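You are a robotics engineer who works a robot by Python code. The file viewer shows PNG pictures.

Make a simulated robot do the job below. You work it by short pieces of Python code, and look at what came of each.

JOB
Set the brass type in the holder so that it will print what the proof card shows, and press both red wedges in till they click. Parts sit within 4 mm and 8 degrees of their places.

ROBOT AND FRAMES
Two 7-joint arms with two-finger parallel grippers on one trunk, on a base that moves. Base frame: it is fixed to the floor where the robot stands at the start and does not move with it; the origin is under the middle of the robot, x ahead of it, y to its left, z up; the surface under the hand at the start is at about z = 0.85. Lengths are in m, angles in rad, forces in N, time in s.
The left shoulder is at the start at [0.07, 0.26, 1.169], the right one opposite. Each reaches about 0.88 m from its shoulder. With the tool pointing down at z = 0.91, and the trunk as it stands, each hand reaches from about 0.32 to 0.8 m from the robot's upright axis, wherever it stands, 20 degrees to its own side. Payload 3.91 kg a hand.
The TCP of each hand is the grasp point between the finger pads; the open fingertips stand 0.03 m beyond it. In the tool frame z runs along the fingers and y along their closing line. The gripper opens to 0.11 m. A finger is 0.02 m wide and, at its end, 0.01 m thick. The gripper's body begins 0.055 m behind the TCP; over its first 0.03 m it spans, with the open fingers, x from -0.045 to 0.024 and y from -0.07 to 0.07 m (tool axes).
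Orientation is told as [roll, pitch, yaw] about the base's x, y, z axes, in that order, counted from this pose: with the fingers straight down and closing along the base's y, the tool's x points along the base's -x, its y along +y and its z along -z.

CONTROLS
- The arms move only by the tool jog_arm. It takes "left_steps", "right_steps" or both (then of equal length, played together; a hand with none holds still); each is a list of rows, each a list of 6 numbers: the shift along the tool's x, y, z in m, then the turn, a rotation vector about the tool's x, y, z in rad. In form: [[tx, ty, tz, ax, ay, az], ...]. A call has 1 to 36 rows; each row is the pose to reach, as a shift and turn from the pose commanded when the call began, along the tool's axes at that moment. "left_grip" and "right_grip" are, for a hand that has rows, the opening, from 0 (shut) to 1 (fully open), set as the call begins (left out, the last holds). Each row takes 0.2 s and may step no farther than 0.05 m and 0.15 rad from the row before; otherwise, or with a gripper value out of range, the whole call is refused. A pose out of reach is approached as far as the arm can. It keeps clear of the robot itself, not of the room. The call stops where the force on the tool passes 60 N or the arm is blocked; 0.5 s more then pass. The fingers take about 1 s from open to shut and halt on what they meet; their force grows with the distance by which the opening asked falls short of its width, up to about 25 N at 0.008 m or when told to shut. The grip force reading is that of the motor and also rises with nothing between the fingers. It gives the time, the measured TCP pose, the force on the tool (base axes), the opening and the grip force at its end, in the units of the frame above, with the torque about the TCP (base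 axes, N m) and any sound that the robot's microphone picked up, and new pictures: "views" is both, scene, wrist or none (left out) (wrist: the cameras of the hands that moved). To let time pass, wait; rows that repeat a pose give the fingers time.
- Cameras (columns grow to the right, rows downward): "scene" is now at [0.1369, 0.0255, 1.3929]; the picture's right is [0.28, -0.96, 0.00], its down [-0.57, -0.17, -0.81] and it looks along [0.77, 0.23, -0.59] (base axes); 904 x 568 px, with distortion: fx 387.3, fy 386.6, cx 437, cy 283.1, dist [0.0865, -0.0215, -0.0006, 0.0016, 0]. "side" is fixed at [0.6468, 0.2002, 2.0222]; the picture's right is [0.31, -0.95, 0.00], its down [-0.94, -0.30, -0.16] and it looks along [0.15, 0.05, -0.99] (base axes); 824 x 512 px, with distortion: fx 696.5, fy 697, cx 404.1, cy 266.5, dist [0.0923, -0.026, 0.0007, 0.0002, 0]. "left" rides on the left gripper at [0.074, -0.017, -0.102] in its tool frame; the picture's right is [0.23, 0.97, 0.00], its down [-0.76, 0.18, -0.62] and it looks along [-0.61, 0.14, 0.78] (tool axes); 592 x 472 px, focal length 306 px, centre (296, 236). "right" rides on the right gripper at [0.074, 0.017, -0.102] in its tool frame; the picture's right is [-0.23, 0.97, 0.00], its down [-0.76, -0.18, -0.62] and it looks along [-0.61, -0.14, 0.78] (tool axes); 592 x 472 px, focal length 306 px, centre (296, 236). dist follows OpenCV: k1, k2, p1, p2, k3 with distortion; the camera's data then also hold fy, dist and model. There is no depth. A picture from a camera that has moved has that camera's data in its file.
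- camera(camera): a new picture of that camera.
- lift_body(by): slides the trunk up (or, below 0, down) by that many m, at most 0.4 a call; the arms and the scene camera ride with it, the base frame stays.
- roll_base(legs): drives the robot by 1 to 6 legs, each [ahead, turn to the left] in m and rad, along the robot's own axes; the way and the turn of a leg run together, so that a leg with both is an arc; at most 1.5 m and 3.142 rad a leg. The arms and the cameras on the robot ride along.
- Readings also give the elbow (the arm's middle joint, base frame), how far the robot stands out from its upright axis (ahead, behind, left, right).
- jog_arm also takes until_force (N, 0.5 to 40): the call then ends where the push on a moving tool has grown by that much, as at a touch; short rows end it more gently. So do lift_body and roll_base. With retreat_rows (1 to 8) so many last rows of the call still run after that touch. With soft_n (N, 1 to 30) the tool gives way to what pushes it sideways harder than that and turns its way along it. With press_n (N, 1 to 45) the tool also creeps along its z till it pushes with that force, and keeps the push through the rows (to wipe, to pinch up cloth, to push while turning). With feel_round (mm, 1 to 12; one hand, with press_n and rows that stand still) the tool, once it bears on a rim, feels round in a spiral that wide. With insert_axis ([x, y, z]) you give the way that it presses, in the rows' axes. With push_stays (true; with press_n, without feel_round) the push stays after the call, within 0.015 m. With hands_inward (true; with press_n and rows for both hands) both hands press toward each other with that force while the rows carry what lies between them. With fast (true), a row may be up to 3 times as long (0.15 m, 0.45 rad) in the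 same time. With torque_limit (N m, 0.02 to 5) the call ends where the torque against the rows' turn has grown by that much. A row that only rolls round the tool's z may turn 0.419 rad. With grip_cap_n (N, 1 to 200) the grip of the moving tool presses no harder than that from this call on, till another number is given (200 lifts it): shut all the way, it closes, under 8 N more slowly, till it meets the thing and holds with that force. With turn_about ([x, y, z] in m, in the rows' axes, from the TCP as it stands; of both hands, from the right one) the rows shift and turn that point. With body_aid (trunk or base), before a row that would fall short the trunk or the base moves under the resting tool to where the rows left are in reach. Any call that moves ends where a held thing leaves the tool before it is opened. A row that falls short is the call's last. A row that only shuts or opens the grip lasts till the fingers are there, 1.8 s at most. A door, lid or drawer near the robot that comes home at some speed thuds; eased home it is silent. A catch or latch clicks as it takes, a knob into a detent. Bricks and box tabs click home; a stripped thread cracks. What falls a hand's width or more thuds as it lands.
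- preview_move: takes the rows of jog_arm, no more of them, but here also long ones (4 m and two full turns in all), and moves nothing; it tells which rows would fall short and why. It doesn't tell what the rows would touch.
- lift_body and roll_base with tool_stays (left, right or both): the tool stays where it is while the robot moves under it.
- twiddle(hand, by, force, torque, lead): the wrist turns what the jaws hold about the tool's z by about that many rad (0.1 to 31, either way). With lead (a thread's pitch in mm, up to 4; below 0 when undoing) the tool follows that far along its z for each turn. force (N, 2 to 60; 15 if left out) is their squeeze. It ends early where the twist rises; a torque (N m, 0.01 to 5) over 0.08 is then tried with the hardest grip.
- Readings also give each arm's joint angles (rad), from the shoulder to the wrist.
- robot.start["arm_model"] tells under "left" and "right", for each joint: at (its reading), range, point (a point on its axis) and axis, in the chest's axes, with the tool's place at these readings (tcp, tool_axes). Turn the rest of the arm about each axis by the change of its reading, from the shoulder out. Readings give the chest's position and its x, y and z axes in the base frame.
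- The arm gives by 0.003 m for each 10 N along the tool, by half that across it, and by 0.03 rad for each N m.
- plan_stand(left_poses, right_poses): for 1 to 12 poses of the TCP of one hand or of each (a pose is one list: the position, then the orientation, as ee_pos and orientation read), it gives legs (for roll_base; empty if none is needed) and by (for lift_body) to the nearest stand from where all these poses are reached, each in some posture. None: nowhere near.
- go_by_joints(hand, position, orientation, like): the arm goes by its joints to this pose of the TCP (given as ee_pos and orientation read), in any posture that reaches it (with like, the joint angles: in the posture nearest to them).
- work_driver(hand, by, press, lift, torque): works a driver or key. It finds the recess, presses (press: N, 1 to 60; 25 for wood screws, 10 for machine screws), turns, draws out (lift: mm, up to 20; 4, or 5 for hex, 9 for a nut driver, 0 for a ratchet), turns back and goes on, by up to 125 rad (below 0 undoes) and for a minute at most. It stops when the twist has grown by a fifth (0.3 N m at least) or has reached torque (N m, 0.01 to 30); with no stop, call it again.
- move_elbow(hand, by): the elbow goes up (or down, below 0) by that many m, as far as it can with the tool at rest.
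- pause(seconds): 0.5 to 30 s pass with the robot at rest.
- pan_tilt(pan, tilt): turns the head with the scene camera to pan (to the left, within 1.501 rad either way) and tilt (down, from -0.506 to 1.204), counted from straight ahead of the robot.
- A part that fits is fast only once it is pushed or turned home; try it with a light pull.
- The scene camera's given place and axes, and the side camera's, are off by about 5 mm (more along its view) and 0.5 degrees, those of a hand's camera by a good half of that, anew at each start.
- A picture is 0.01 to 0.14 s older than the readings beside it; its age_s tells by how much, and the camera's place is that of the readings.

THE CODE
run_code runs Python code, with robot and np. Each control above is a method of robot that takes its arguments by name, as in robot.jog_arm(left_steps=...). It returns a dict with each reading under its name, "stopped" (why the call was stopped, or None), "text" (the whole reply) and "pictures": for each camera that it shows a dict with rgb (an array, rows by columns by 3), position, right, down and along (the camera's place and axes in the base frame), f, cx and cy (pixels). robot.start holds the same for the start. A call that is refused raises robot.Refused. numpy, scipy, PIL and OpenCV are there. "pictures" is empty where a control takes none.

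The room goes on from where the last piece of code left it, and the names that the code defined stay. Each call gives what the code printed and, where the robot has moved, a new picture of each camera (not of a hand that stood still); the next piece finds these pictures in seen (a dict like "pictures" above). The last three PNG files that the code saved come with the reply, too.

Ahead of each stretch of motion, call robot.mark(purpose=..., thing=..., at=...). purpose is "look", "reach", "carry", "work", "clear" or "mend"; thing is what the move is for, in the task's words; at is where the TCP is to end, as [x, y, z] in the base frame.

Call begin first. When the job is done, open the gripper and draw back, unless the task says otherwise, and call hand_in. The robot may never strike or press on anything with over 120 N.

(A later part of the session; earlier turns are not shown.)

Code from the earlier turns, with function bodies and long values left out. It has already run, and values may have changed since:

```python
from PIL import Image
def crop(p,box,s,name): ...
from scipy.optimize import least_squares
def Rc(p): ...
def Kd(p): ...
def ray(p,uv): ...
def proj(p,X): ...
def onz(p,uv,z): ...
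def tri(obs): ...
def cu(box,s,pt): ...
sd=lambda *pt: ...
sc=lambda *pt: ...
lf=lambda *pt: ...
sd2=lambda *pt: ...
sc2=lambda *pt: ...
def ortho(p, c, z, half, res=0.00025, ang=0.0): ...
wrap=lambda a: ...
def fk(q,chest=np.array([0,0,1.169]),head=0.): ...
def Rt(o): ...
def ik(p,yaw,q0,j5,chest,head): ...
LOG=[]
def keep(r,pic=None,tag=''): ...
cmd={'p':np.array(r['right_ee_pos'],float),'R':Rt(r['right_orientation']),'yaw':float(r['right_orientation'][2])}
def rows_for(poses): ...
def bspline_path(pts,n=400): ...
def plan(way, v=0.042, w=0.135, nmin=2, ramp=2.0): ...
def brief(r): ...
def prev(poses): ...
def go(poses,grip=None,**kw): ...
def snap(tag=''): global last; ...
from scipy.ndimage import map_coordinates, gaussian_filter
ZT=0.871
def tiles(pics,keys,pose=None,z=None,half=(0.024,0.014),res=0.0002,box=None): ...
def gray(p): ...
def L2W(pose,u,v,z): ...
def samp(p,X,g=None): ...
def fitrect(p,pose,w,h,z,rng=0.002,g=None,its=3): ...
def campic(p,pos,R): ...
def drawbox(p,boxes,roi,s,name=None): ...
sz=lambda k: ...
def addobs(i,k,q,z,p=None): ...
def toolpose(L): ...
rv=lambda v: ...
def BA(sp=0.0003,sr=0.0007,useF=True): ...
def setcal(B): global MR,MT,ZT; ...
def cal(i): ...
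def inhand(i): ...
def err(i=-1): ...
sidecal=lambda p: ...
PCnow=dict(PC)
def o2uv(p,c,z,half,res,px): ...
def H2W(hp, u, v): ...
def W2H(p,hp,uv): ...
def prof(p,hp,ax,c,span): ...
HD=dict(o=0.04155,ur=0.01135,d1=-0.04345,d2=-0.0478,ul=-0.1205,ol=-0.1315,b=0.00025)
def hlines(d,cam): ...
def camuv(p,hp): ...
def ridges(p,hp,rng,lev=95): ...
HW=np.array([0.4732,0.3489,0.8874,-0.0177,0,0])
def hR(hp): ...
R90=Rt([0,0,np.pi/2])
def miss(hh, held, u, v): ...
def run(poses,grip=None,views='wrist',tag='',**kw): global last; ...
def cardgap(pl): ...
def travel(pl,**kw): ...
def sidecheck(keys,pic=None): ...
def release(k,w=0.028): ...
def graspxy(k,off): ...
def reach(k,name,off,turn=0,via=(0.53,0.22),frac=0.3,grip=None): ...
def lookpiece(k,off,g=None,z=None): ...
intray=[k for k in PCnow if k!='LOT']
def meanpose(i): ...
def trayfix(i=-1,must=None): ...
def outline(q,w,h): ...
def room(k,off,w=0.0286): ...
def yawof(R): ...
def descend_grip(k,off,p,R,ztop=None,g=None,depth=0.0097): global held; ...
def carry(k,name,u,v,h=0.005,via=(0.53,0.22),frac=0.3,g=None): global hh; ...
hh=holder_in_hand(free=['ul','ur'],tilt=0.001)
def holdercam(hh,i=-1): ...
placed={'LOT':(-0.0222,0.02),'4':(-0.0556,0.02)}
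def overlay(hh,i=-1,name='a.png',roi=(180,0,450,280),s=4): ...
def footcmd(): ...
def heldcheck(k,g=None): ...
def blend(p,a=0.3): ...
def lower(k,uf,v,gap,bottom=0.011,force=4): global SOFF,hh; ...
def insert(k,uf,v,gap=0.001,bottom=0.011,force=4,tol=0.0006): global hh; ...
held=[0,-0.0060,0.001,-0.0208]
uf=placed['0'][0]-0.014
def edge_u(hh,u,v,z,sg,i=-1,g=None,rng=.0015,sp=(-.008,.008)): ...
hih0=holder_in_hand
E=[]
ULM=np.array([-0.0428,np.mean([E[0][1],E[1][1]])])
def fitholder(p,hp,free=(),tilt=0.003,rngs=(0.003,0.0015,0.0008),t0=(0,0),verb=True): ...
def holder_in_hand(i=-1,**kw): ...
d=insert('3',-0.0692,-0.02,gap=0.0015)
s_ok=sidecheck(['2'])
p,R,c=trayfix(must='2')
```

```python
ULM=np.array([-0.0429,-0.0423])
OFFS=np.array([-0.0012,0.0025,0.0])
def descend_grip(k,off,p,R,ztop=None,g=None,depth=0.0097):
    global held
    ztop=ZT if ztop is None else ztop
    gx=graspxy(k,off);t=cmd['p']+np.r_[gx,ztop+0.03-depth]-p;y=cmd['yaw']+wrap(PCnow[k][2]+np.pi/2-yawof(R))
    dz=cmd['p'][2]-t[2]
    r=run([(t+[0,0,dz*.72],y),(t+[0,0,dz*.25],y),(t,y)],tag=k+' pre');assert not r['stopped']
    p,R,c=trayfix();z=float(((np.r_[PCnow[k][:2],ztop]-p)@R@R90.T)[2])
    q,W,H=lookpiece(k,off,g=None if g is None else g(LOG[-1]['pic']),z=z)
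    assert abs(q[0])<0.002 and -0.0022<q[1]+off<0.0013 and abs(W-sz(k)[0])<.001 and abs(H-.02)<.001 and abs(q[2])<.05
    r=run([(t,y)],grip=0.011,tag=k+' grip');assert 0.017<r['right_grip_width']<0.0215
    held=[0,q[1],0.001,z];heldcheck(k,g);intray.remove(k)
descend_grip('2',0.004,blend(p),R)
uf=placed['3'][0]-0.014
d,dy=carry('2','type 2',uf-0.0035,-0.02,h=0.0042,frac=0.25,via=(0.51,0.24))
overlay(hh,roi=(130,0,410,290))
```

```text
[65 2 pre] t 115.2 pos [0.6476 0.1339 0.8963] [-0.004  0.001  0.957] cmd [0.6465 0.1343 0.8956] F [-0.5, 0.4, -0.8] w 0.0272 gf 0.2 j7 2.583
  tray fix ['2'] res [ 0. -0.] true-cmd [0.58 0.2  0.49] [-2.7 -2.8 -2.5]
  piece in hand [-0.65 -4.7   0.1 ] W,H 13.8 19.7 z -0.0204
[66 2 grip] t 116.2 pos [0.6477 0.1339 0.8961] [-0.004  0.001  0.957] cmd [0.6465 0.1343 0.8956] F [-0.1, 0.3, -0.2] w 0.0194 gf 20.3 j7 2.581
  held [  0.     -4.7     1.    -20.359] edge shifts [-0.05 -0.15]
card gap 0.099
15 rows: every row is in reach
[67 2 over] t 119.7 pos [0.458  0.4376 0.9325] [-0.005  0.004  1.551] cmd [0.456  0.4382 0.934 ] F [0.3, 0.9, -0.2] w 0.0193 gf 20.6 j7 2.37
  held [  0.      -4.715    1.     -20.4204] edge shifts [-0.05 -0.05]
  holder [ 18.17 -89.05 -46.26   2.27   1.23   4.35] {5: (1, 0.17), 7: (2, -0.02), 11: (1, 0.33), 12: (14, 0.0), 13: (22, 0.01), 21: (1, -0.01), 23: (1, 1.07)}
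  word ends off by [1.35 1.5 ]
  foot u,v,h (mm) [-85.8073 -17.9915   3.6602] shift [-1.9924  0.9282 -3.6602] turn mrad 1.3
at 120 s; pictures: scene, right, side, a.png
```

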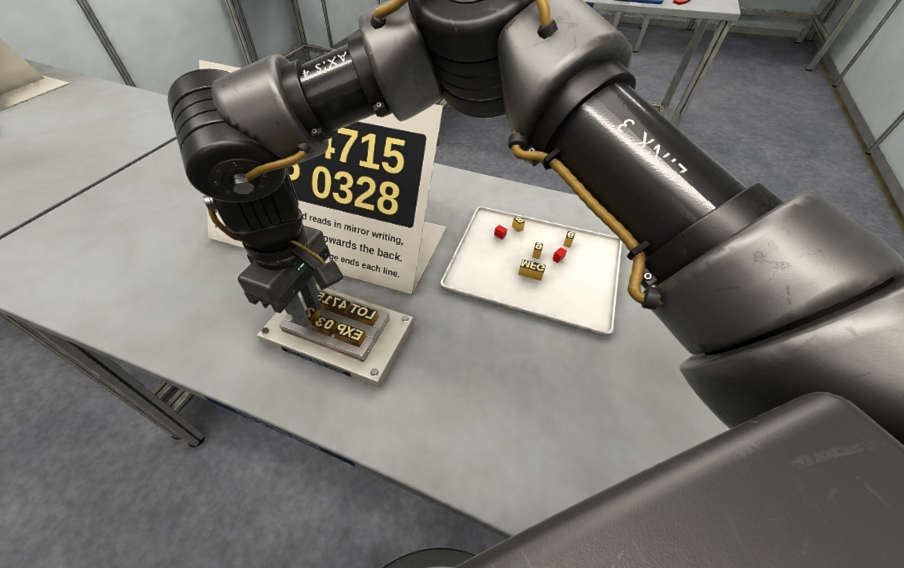

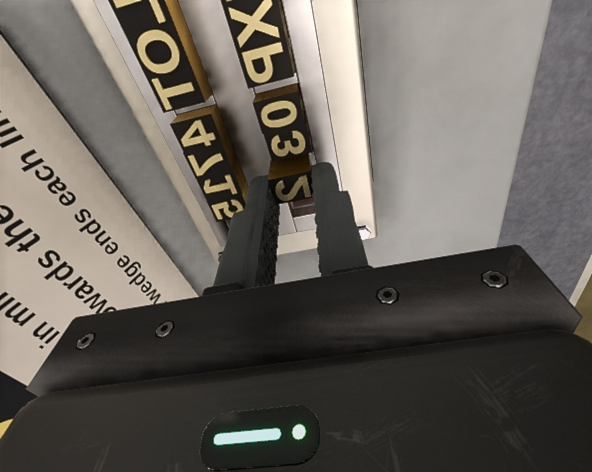

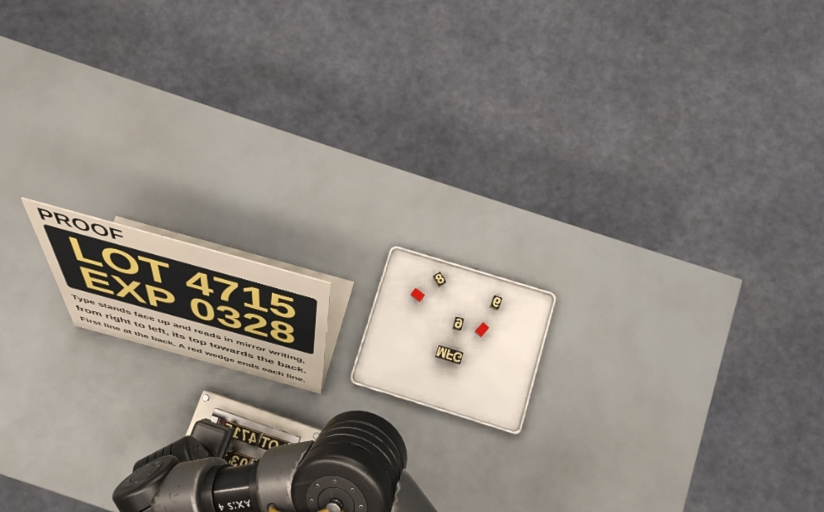

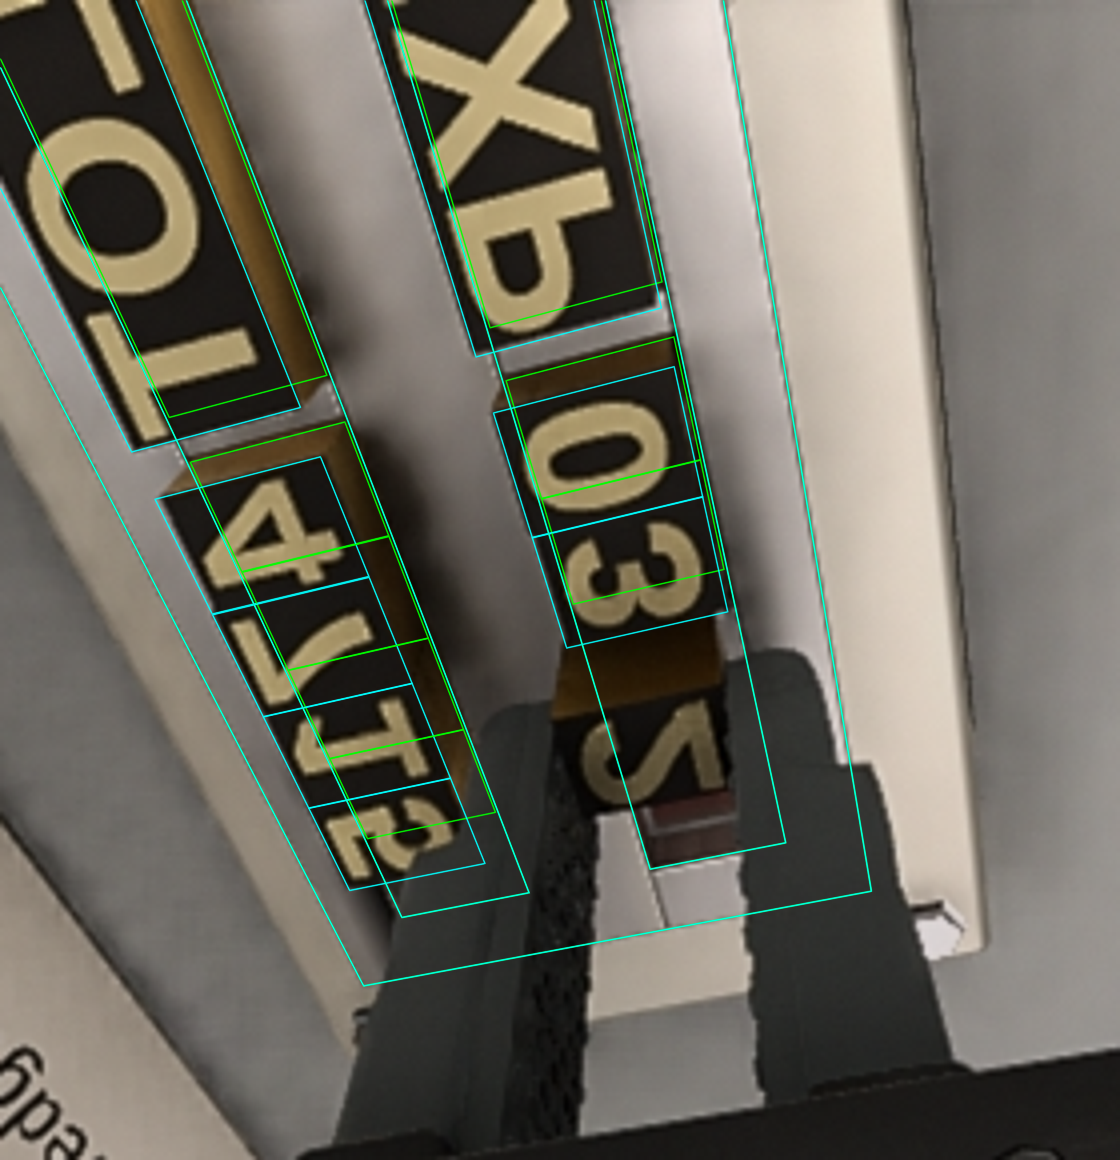

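```python
d=insert('2',-0.0832,-0.02,gap=0.0015)
assert d[2]>0.0082 and abs(d[1])<0.001
placed['2']=(-0.0832+min(0,float(d[1])),-0.02)
s_ok=sidecheck(['8'])
release('type 2',0.027)
assert s_ok
r=reach('8','type 8',0.004,frac=0.35,via=(0.52,0.215))
p,R,c=trayfix(must='8')
q,W,H=lookpiece('8',0.004,z=ZT-p[2])
```

```text
word ends off by [1.35 1.5 ]
  foot u,v,h (mm) [-85.8133 -17.9766   3.5497] shift [-2.0428 -1.0773 -3.5497] turn mrad 1.9
[68 2 rim] t 120.3 pos [0.4576 0.436  0.9305] [-0.005  0.004  1.551] cmd [0.455  0.4367 0.9316] F [0.0, -0.8, -0.6] w 0.0193 gf 20.1 j7 2.375
  holder [ 18.62 -88.63 -43.76   3.21   2.99   3.78] {5: (1, 0.15), 7: (2, -0.03), 11: (1, 0.4), 12: (14, 0.0), 13: (21, 0.0), 15: (1, 0.51), 23: (1, -0.04)}
  word ends off by [0.2 0.3]
  foot u,v,h (mm) [-84.2315 -18.3535   1.0139] shift [-1.6379  0.4975 -1.0139] turn mrad 2.2
  offset [ 1.455   1.4658 -0.7364]
[69 2 rim] t 120.9 pos [0.4552 0.4369 0.9297] [-0.005  0.004  1.551] cmd [0.4537 0.4371 0.9313] F [1.0, 0.8, -0.2] w 0.0193 gf 19.8 j7 2.377
  holder [ 20.35 -89.38 -43.99   3.92   2.77   4.43] {5: (1, 0.2), 7: (2, -0.03), 11: (1, 0.44), 12: (16, 0.0), 13: (17, -0.0), 15: (1, 0.23), 23: (2, -0.04)}
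  word ends off by [0.25 0.35]
  foot u,v,h (mm) [-85.0454 -20.0254   1.2421] shift [ 0.0193 -0.3458 -1.2421] turn mrad 2.9
  offset [ 1.103   1.9112 -0.1944]
  word ends off by [0.25 0.35]
  foot u,v,h (mm) [-85.0454 -20.0254   1.2421] shift [ 0.0193 -0.3458 -1.2421] turn mrad 2.9
[70 2 in] t 122.7 pos [0.4558 0.4354 0.9214] [-0.004  0.003  1.559] cmd [0.4536 0.4352 0.9213] F [0.9, -0.6, 0.6] w 0.0193 gf 20.2 j7 2.37
  >> stopped in row 5 (right hand): the force on the tool changed by as much as was asked; the commanded pose now lies on the row's line, as far along as the tool got
  word ends off by [-0.4  -0.25]
  foot u,v,h (mm) [-83.4782 -20.0883  -9.602 ] shift [ 0.0833 -0.2797  9.602 ] turn mrad -6.9
  side 8 [-0.1  0.   0.2] 14.9 20.7
[71 release] t 123.5 pos [0.4543 0.436  0.9197] [-0.002 -0.004  1.558] cmd [0.4536 0.4352 0.9213] F [1.5, -0.7, 0.4] w 0.027 gf 0.0 j7 2.377
card gap 0.071
16 rows: every row is in reach
[72 8 hover] t 127.4 pos [0.8211 0.2018 0.917 ] [-0.002 -0.001  2.43 ] cmd [0.822  0.2024 0.914 ] F [0.3, -0.2, 0.3] w 0.027 gf 0.1 j7 0.51
  tray fix ['8', '6', 'MFG'] res [ 0.  -0.1 -0.   0.   0.   0.1] true-cmd [-1.15 -0.05  1.29] [ 1.1 -0.5 -0.2]
  piece in hand [ 0.77 -4.78 -0.25] W,H 13.8 19.8 z -0.0395
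at 127 s; pictures: scene, right, side, b.png, a.png
```

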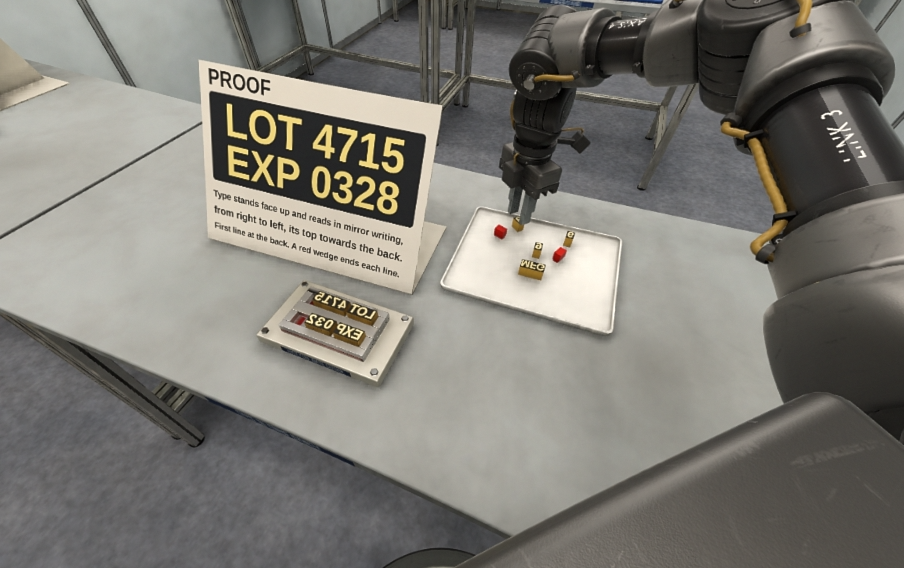

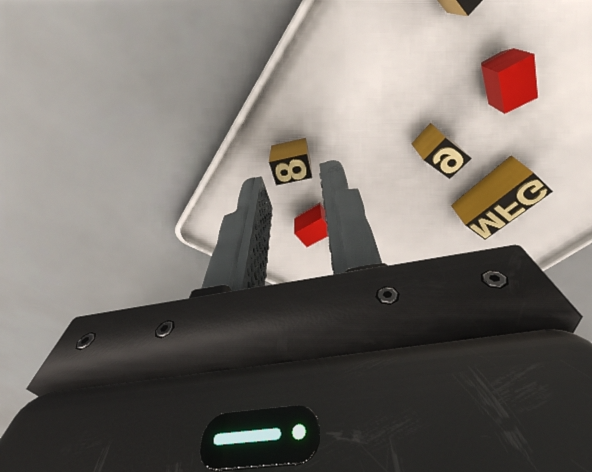

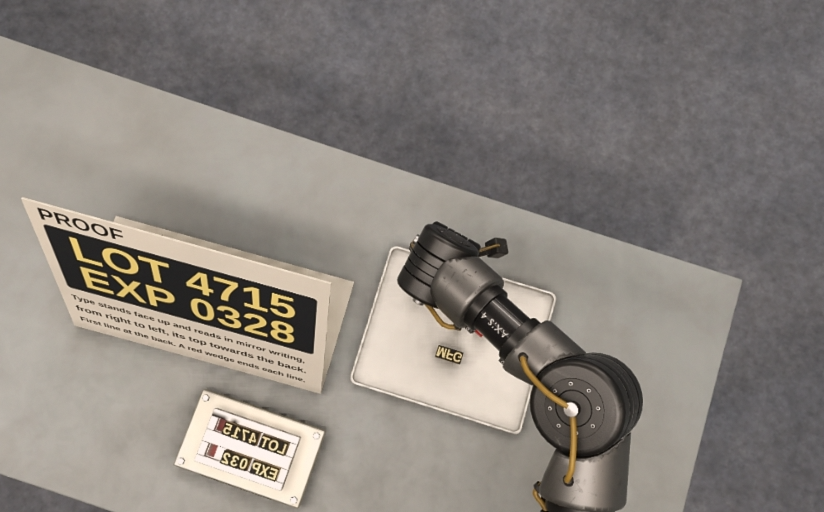

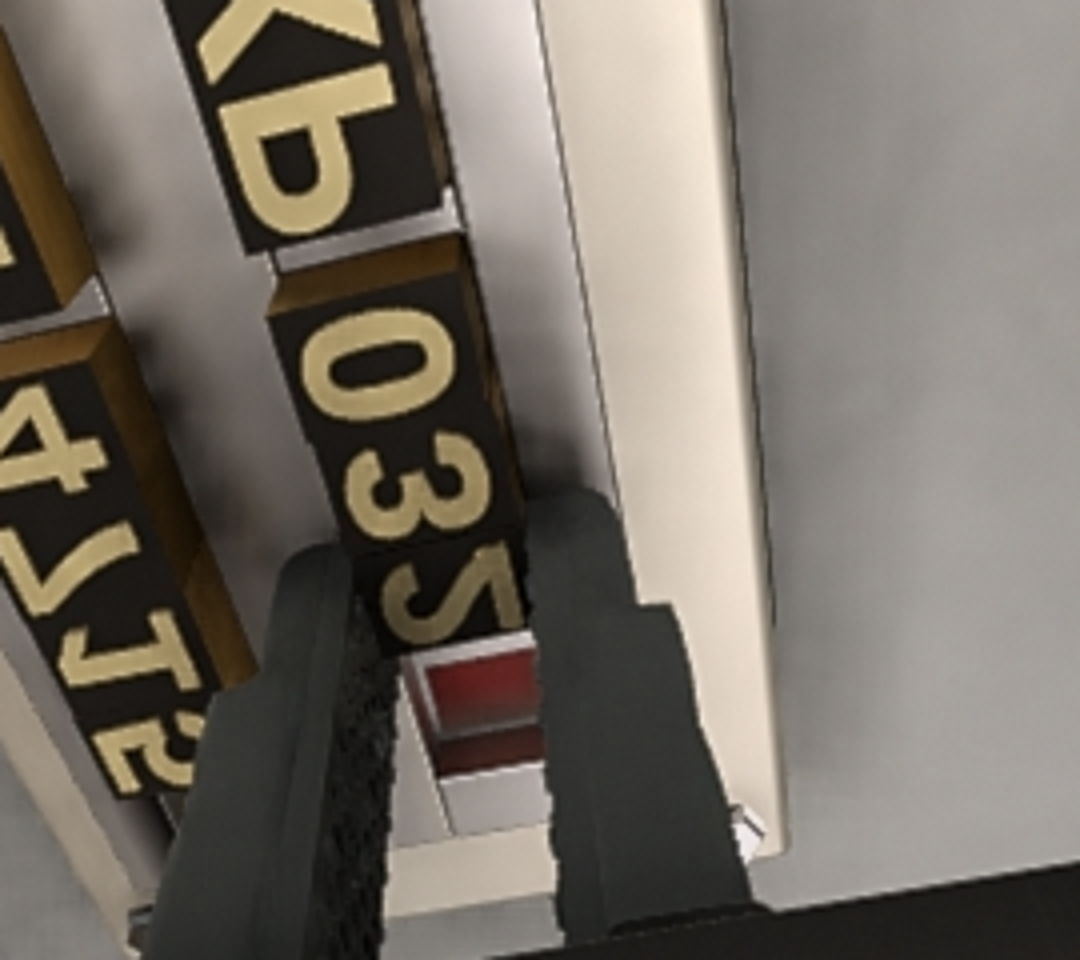

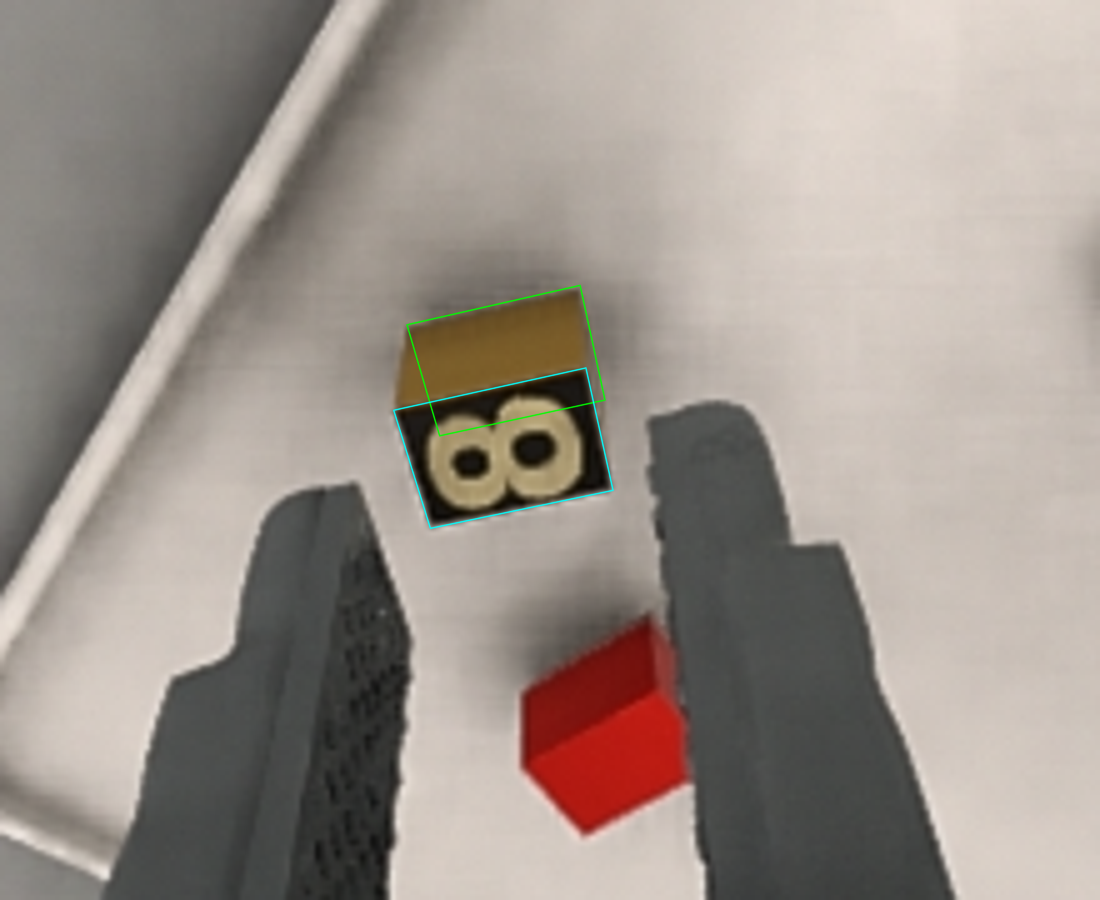

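```python
OFFS=np.array([-0.0003,0.0022,0.0])
def insert(k,uf,v,gap=0.001,bottom=0.011,force=4,tol=0.0006,go_in=True):
    global hh
    hh=holder_in_hand(tilt=0.0015,verb=False);d,dy=miss(hh,held,uf-gap,v)
    tg=H2W(HW,uf-gap,v);d[0]*=.8;dy*=.5
    for n in range(2):
        r=run([(cmd['p']+d+[0,0,0.0011-0.0004*n],cmd['yaw']+dy)],tag=k+' rim');assert not r['stopped']
        hh=holder_in_hand(tilt=0.0015);d,dy=miss(hh,held,uf-gap,v);o=tg-d-footcmd();print('  offset',o*1e3);dy*=.5
        if abs(d[0])<tol+n*.0003 and abs(d[1])<tol+n*.0003+gap*.6: break
        d[:2]*=.8
    else: raise Exception('not lined up')
    return lower(k,uf,v,gap,bottom,force) if go_in else d
descend_grip('8',0.0043,blend(p),R)
uf=placed['2'][0]-0.014
d,dy=carry('8','type 8',uf-0.0035,-0.02,h=0.0042,frac=0.35,via=(0.52,0.215))
overlay(hh,roi=(130,0,410,290))
```

```text
[73 8 pre] t 128.4 pos [0.824  0.2019 0.8965] [-0.002 -0.001  2.43 ] cmd [0.8226 0.2026 0.8948] F [0.5, -0.4, 0.2] w 0.027 gf 0.3 j7 0.504
  tray fix ['8', '6'] res [-0.  -0.1  0.   0.1] true-cmd [ 1.12 -0.11  0.75] [ 0.8 -0.4  3. ]
  piece in hand [-1.21 -2.74 -0.5 ] W,H 13.8 19.75 z -0.0198
Traceback (most recent call last):
  File "code51", line 14, in <module>
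    descend_grip('8',0.0043,blend(p),R)
    ~~~~~~~~~~~~^^^^^^^^^^^^^^^^^^^^^^^
  File "code49", line 12, in descend_grip
    assert abs(q[0])<0.002 and -0.0022<q[1]+off<0.0013 and abs(W-sz(k)[0])<.001 and abs(H-.02)<.001 and abs(q[2])<.05
           ^^^^^^^^^^^^^^^^^^^^^^^^^^^^^^^^^^^^^^^^^^^^^^^^^^^^^^^^^^^^^^^^^^^^^^^^^^^^^^^^^^^^^^^^^^^^^^^^^^^^^^^^^^
AssertionError
at 128 s; pictures: scene, right, side, a.png
```

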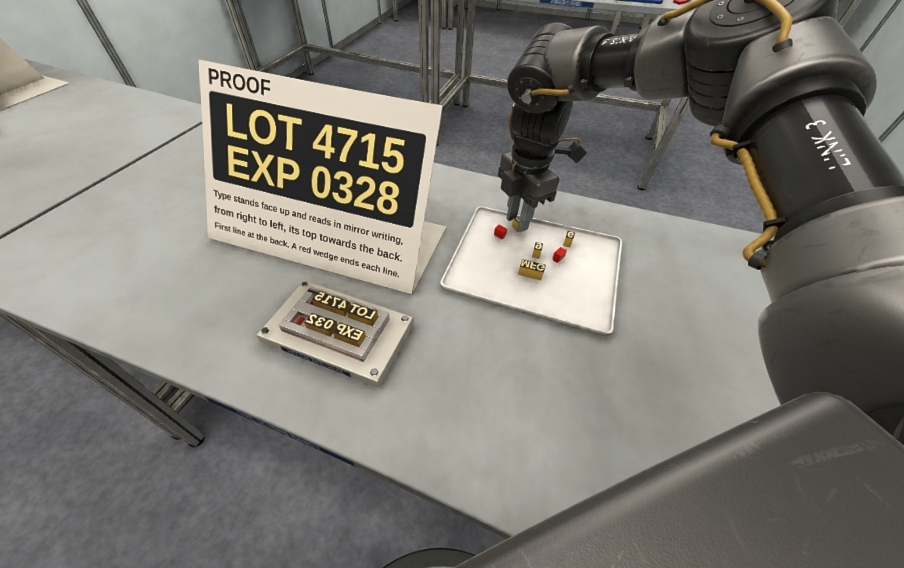

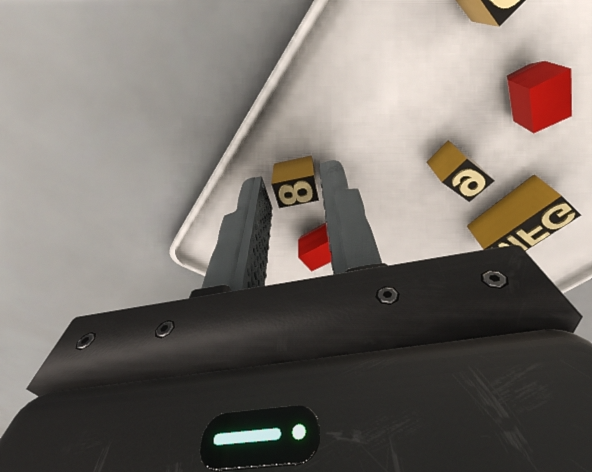

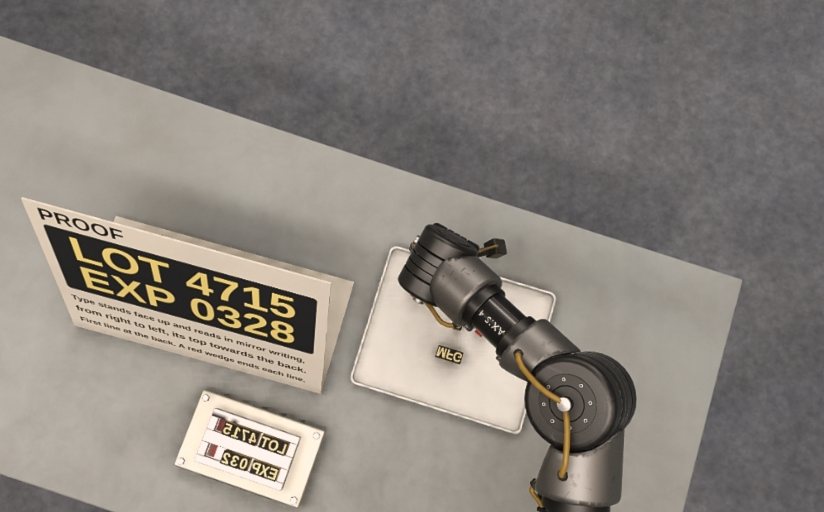

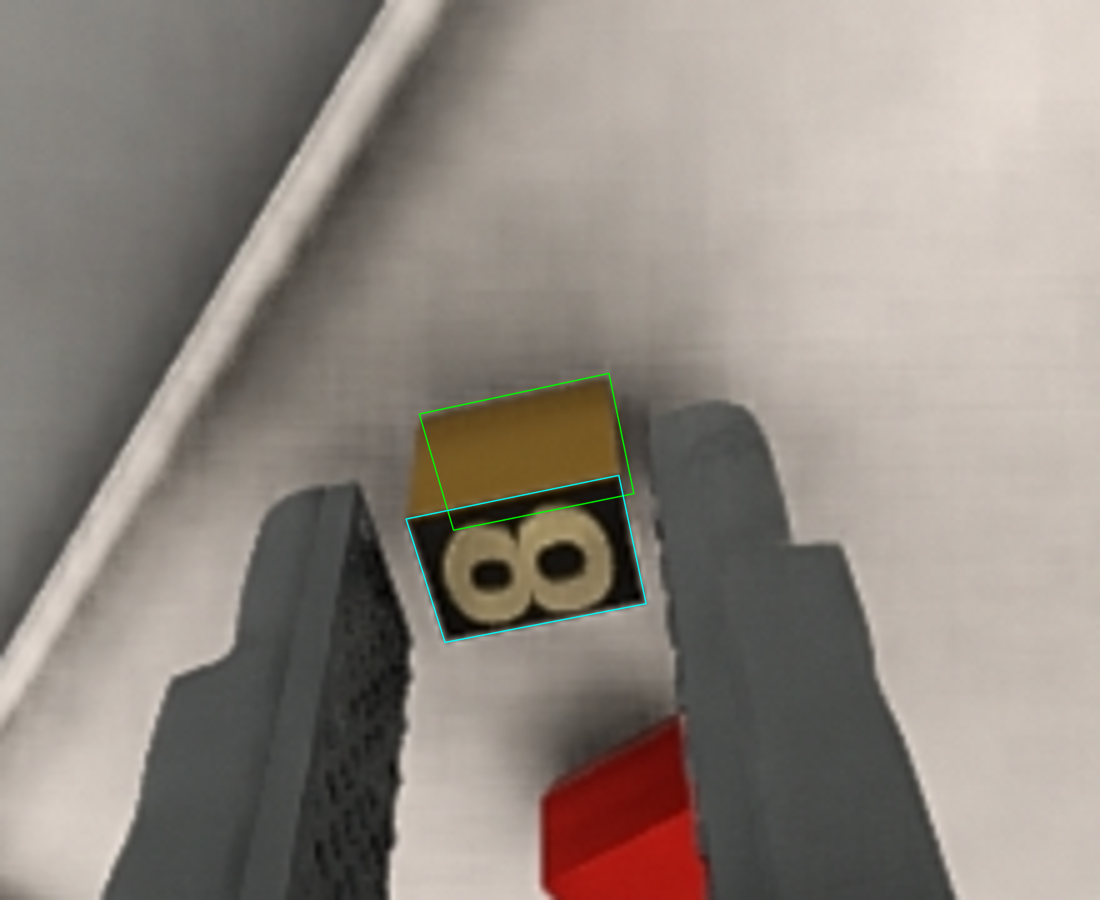

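```python
r=run([(cmd['p'],cmd['yaw'])],grip=0.011,tag='8 grip');assert 0.017<r['right_grip_width']<0.0215
held=[0,-0.00274,0.001,-0.0198];heldcheck('8');intray.remove('8')
uf=placed['2'][0]-0.014
d,dy=carry('8','type 8',uf-0.0038,-0.02,h=0.0042,frac=0.35,via=(0.52,0.215))
overlay(hh,roi=(130,0,410,290))
```

```text
[74 8 grip] t 129.2 pos [0.8241 0.2019 0.8964] [-0.002 -0.001  2.43 ] cmd [0.8226 0.2026 0.8948] F [-0.7, 0.3, 0.9] w 0.0191 gf 20.6 j7 0.504
  held [  0.    -2.74   1.   -19.8 ] edge shifts [-0.2 -0. ]
card gap 0.071
18 rows: every row is in reach
[75 8 over] t 133.2 pos [0.4549 0.451  0.932 ] [0.    0.    1.554] cmd [0.4553 0.451  0.9333] F [-0.1, -1.0, 0.2] w 0.0191 gf 20.5 j7 2.306
  held [  0.      -2.71     1.     -19.6772] edge shifts [-0.1 -0.1]
  holder [  20.89 -103.83  -44.56   -1.54   -0.64   -0.74] {5: (1, 0.26), 7: (2, -0.03), 11: (1, 0.41), 12: (12, 0.01), 13: (15, 0.01), 15: (1, 0.0)}
  word ends off by [-0.15 -0.05]
  foot u,v,h (mm) [-100.9874  -21.0394    2.9623] shift [ 1.0444  0.2738 -2.9623] turn mrad -2.5
at 133 s; pictures: scene, right, side, a.png
```

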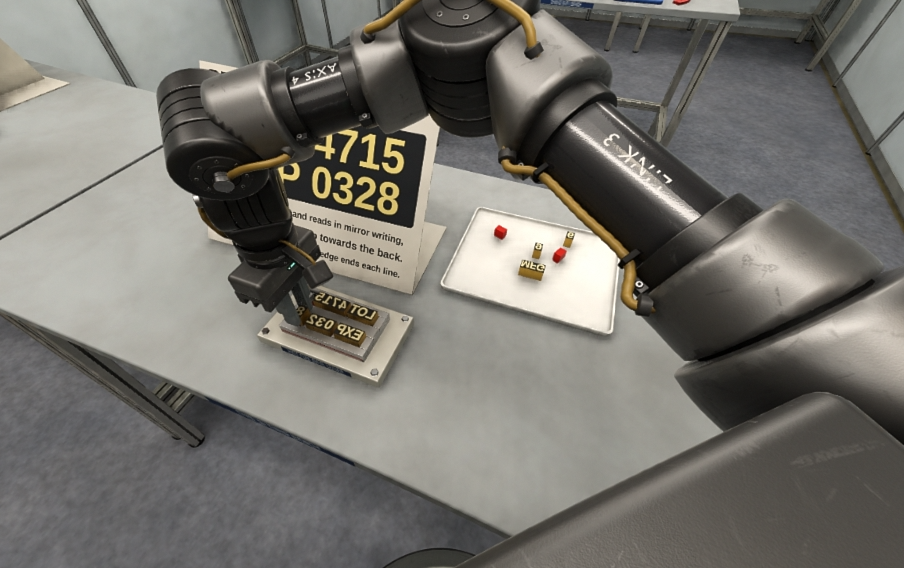

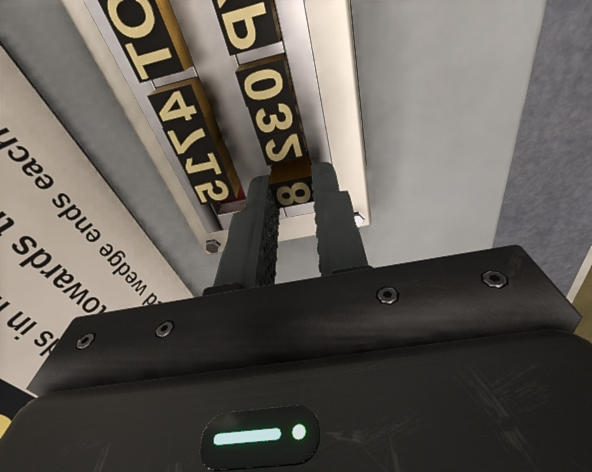

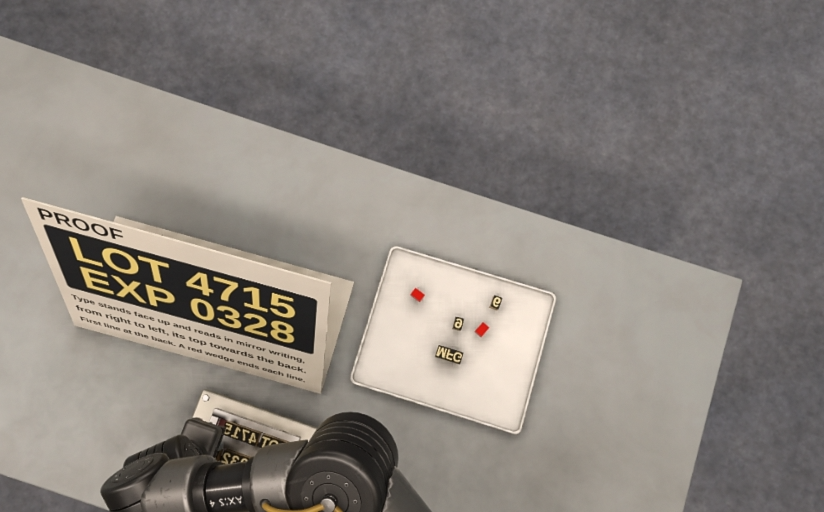

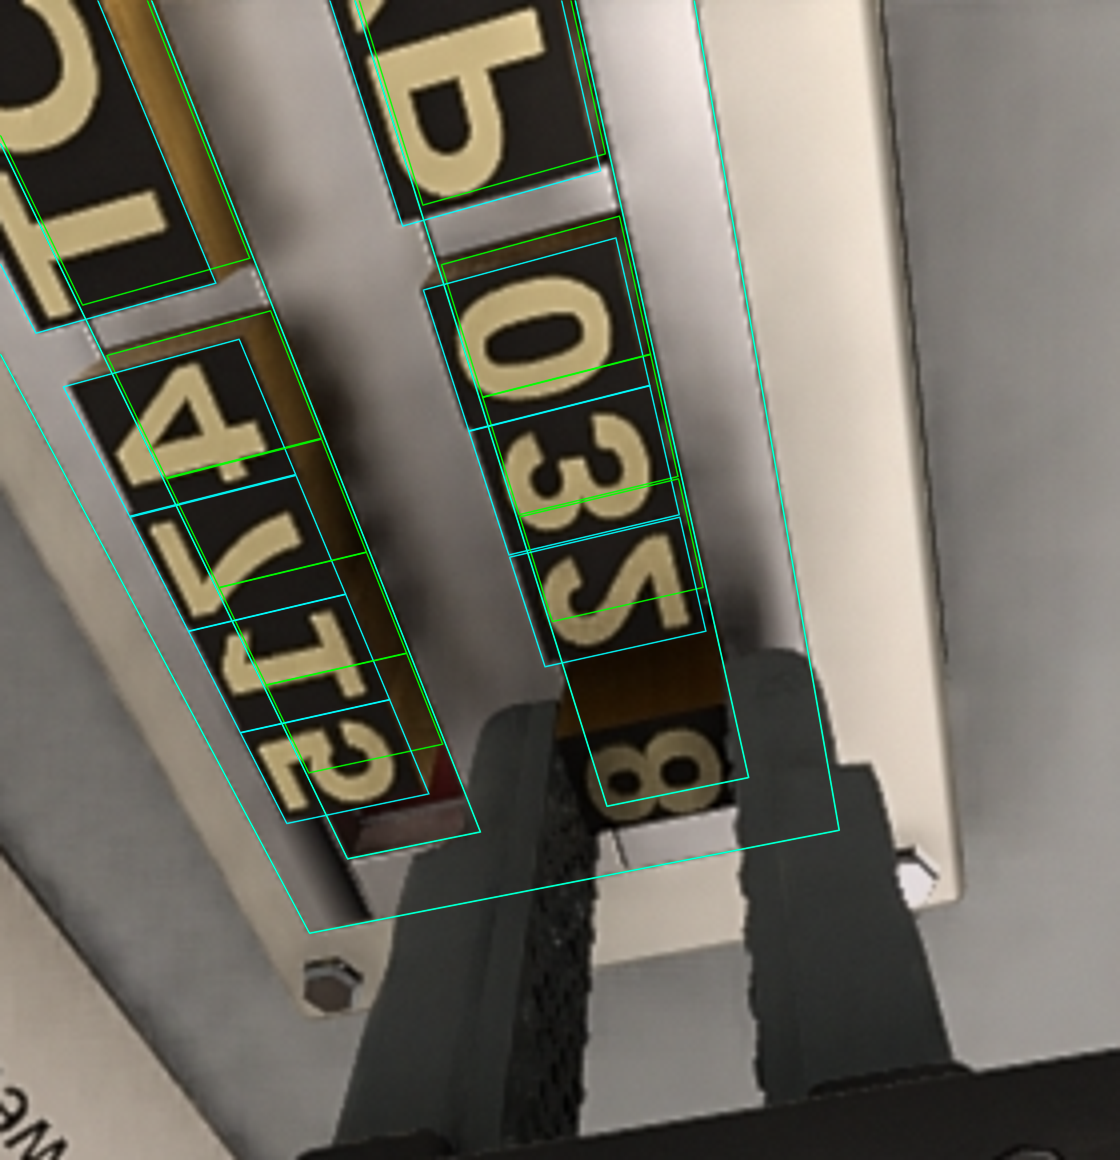

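```python
d=insert('8',-0.0973,-0.02,gap=0.0018)
keepin=list(intray)
def fixold(i,extra):
    global intray
    intray=['6','9','MFG']+extra;c=trayfix(i)[2];intray=list(keepin);return c
CV={4:fixold(4,['8','4']),13:fixold(13,['4','0','2']),14:fixold(14,['4','0','2']),20:fixold(20,['7','8']),21:fixold(21,['7','8']),43:fixold(43,['EXP','2']),57:fixold(57,['3','8']),72:fixold(72,['8']),73:fixold(73,['8'])}
def wtiles(k,vs,zt,s=7,hw=42):
    T=[]
    for i in vs:
        uv=proj(CV[i],np.r_[PCnow[k][:2],0.864])[0].round().astype(int);roi=(int(uv[0]-hw),int(uv[1]-hw),int(uv[0]+hw),int(uv[1]+hw))
        T.append(drawbox(CV[i],[(PCnow[k],0.014,0.02,ZT-0.022,zt)],roi,s))
    return np.vstack([np.hstack(T[:2]),np.hstack(T[2:])])
Image.fromarray(wtiles('W2',(14,21,43,73),ZT-0.002)).save('a.png');Image.fromarray(wtiles('W1',(4,21,57,72),ZT-0.002)).save('c.png')
```

```text
word ends off by [-0.15 -0.1 ]
  foot u,v,h (mm) [-100.9943  -21.0177    2.9179] shift [ 0.984  -1.9121 -2.9179] turn mrad -2.0
[76 8 rim] t 133.7 pos [0.4566 0.4483 0.9301] [0.    0.    1.554] cmd [0.4561 0.4491 0.9315] F [0.2, 0.1, -0.9] w 0.0191 gf 20.0 j7 2.306
  holder [  19.89 -102.58  -43.19   -2.5     0.43    0.43] {5: (1, 0.19), 7: (2, -0.02), 11: (1, 0.45), 12: (13, 0.0), 13: (17, 0.02), 15: (3, 0.03), 21: (1, -0.64)}
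  word ends off by [-0.3 -0.2]
  foot u,v,h (mm) [-99.5713 -20.1382   1.4574] shift [ 0.1299 -0.4737 -1.4574] turn mrad -3.5
  offset [-1.253   2.4063 -0.9247]
  word ends off by [-0.3 -0.2]
  foot u,v,h (mm) [-99.5713 -20.1382   1.4574] shift [ 0.1299 -0.4737 -1.4574] turn mrad -3.5
[77 8 in] t 135.6 pos [0.4561 0.4479 0.9194] [0.    0.002 1.554] cmd [0.4562 0.4468 0.9198] F [-0.2, 1.2, 0.4] w 0.0191 gf 20.2 j7 2.318
  >> stopped in row 5 (right hand): the force on the tool changed by as much as was asked; the commanded pose now lies on the row's line, as far along as the tool got
  word ends off by [0.15 0.3 ]
  foot u,v,h (mm) [-97.3292 -19.4062  -9.3783] shift [-0.5942 -0.0187  9.3783] turn mrad -2.7
  tray fix ['6', '8', '4'] res [ 0.  0.  0. -0. -0.  0.] true-cmd [ 306.18 -260.76  -24.  ] [  -0.8    1.9 1331.3]
  tray fix ['6', '9', 'MFG', '4', '0', '2'] res [-0.   0.1 -0.  -0.  -0.1 -0.2  0.1  0.   0.   0.1  0.1 -0. ] true-cmd [ 275.52 -351.76   -7.45] [  -1.     6.7 2943.8]
  tray fix ['6', '9', 'MFG', '4', '0', '2'] res [ 0.   0.1 -0.  -0.  -0.2 -0.2  0.2  0.  -0.   0.   0.1 -0. ] true-cmd [ 274.11 -351.59  -23.48] [  -2.7    5.2 2940.5]
  tray fix ['6', '9', '7', '8'] res [-0.1 -0.2  0.2 -0.1  0.   0.1 -0.1  0.1] true-cmd [ 373.92 -286.47   -6.38] [    3.3    -3.9 -1650.7]
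  tray fix ['6', '9', '7', '8'] res [-0.  -0.2  0.3 -0.1 -0.   0.2 -0.1  0.1] true-cmd [ 372.3  -286.51  -22.51] [    3.     -4.8 -1651.2]
  tray fix ['6', 'MFG', 'EXP', '2'] res [-0.  -0.1  0.   0.  -0.1  0.1  0.1 -0.1] true-cmd [ 256.06 -387.41   -5.34] [   0.3   -3.1 1832. ]
  tray fix ['3', '8'] res [-0.   0.1 -0.  -0.1] true-cmd [ 192.61 -188.6    -6.15] [   0.3   -1.3 -400.8]
  tray fix ['6', 'MFG', '8'] res [-0.   0.   0.   0.1  0.  -0.1] true-cmd [ 364.63 -244.5    -4.53] [  0.8  -1.  873.2]
  tray fix ['6', '8'] res [ 0.   0.1 -0.  -0.1] true-cmd [ 367.48 -244.32  -24.3 ] [  0.5  -0.7 876.7]
at 136 s; pictures: scene, right, side, b.png, a.png, c.png
```

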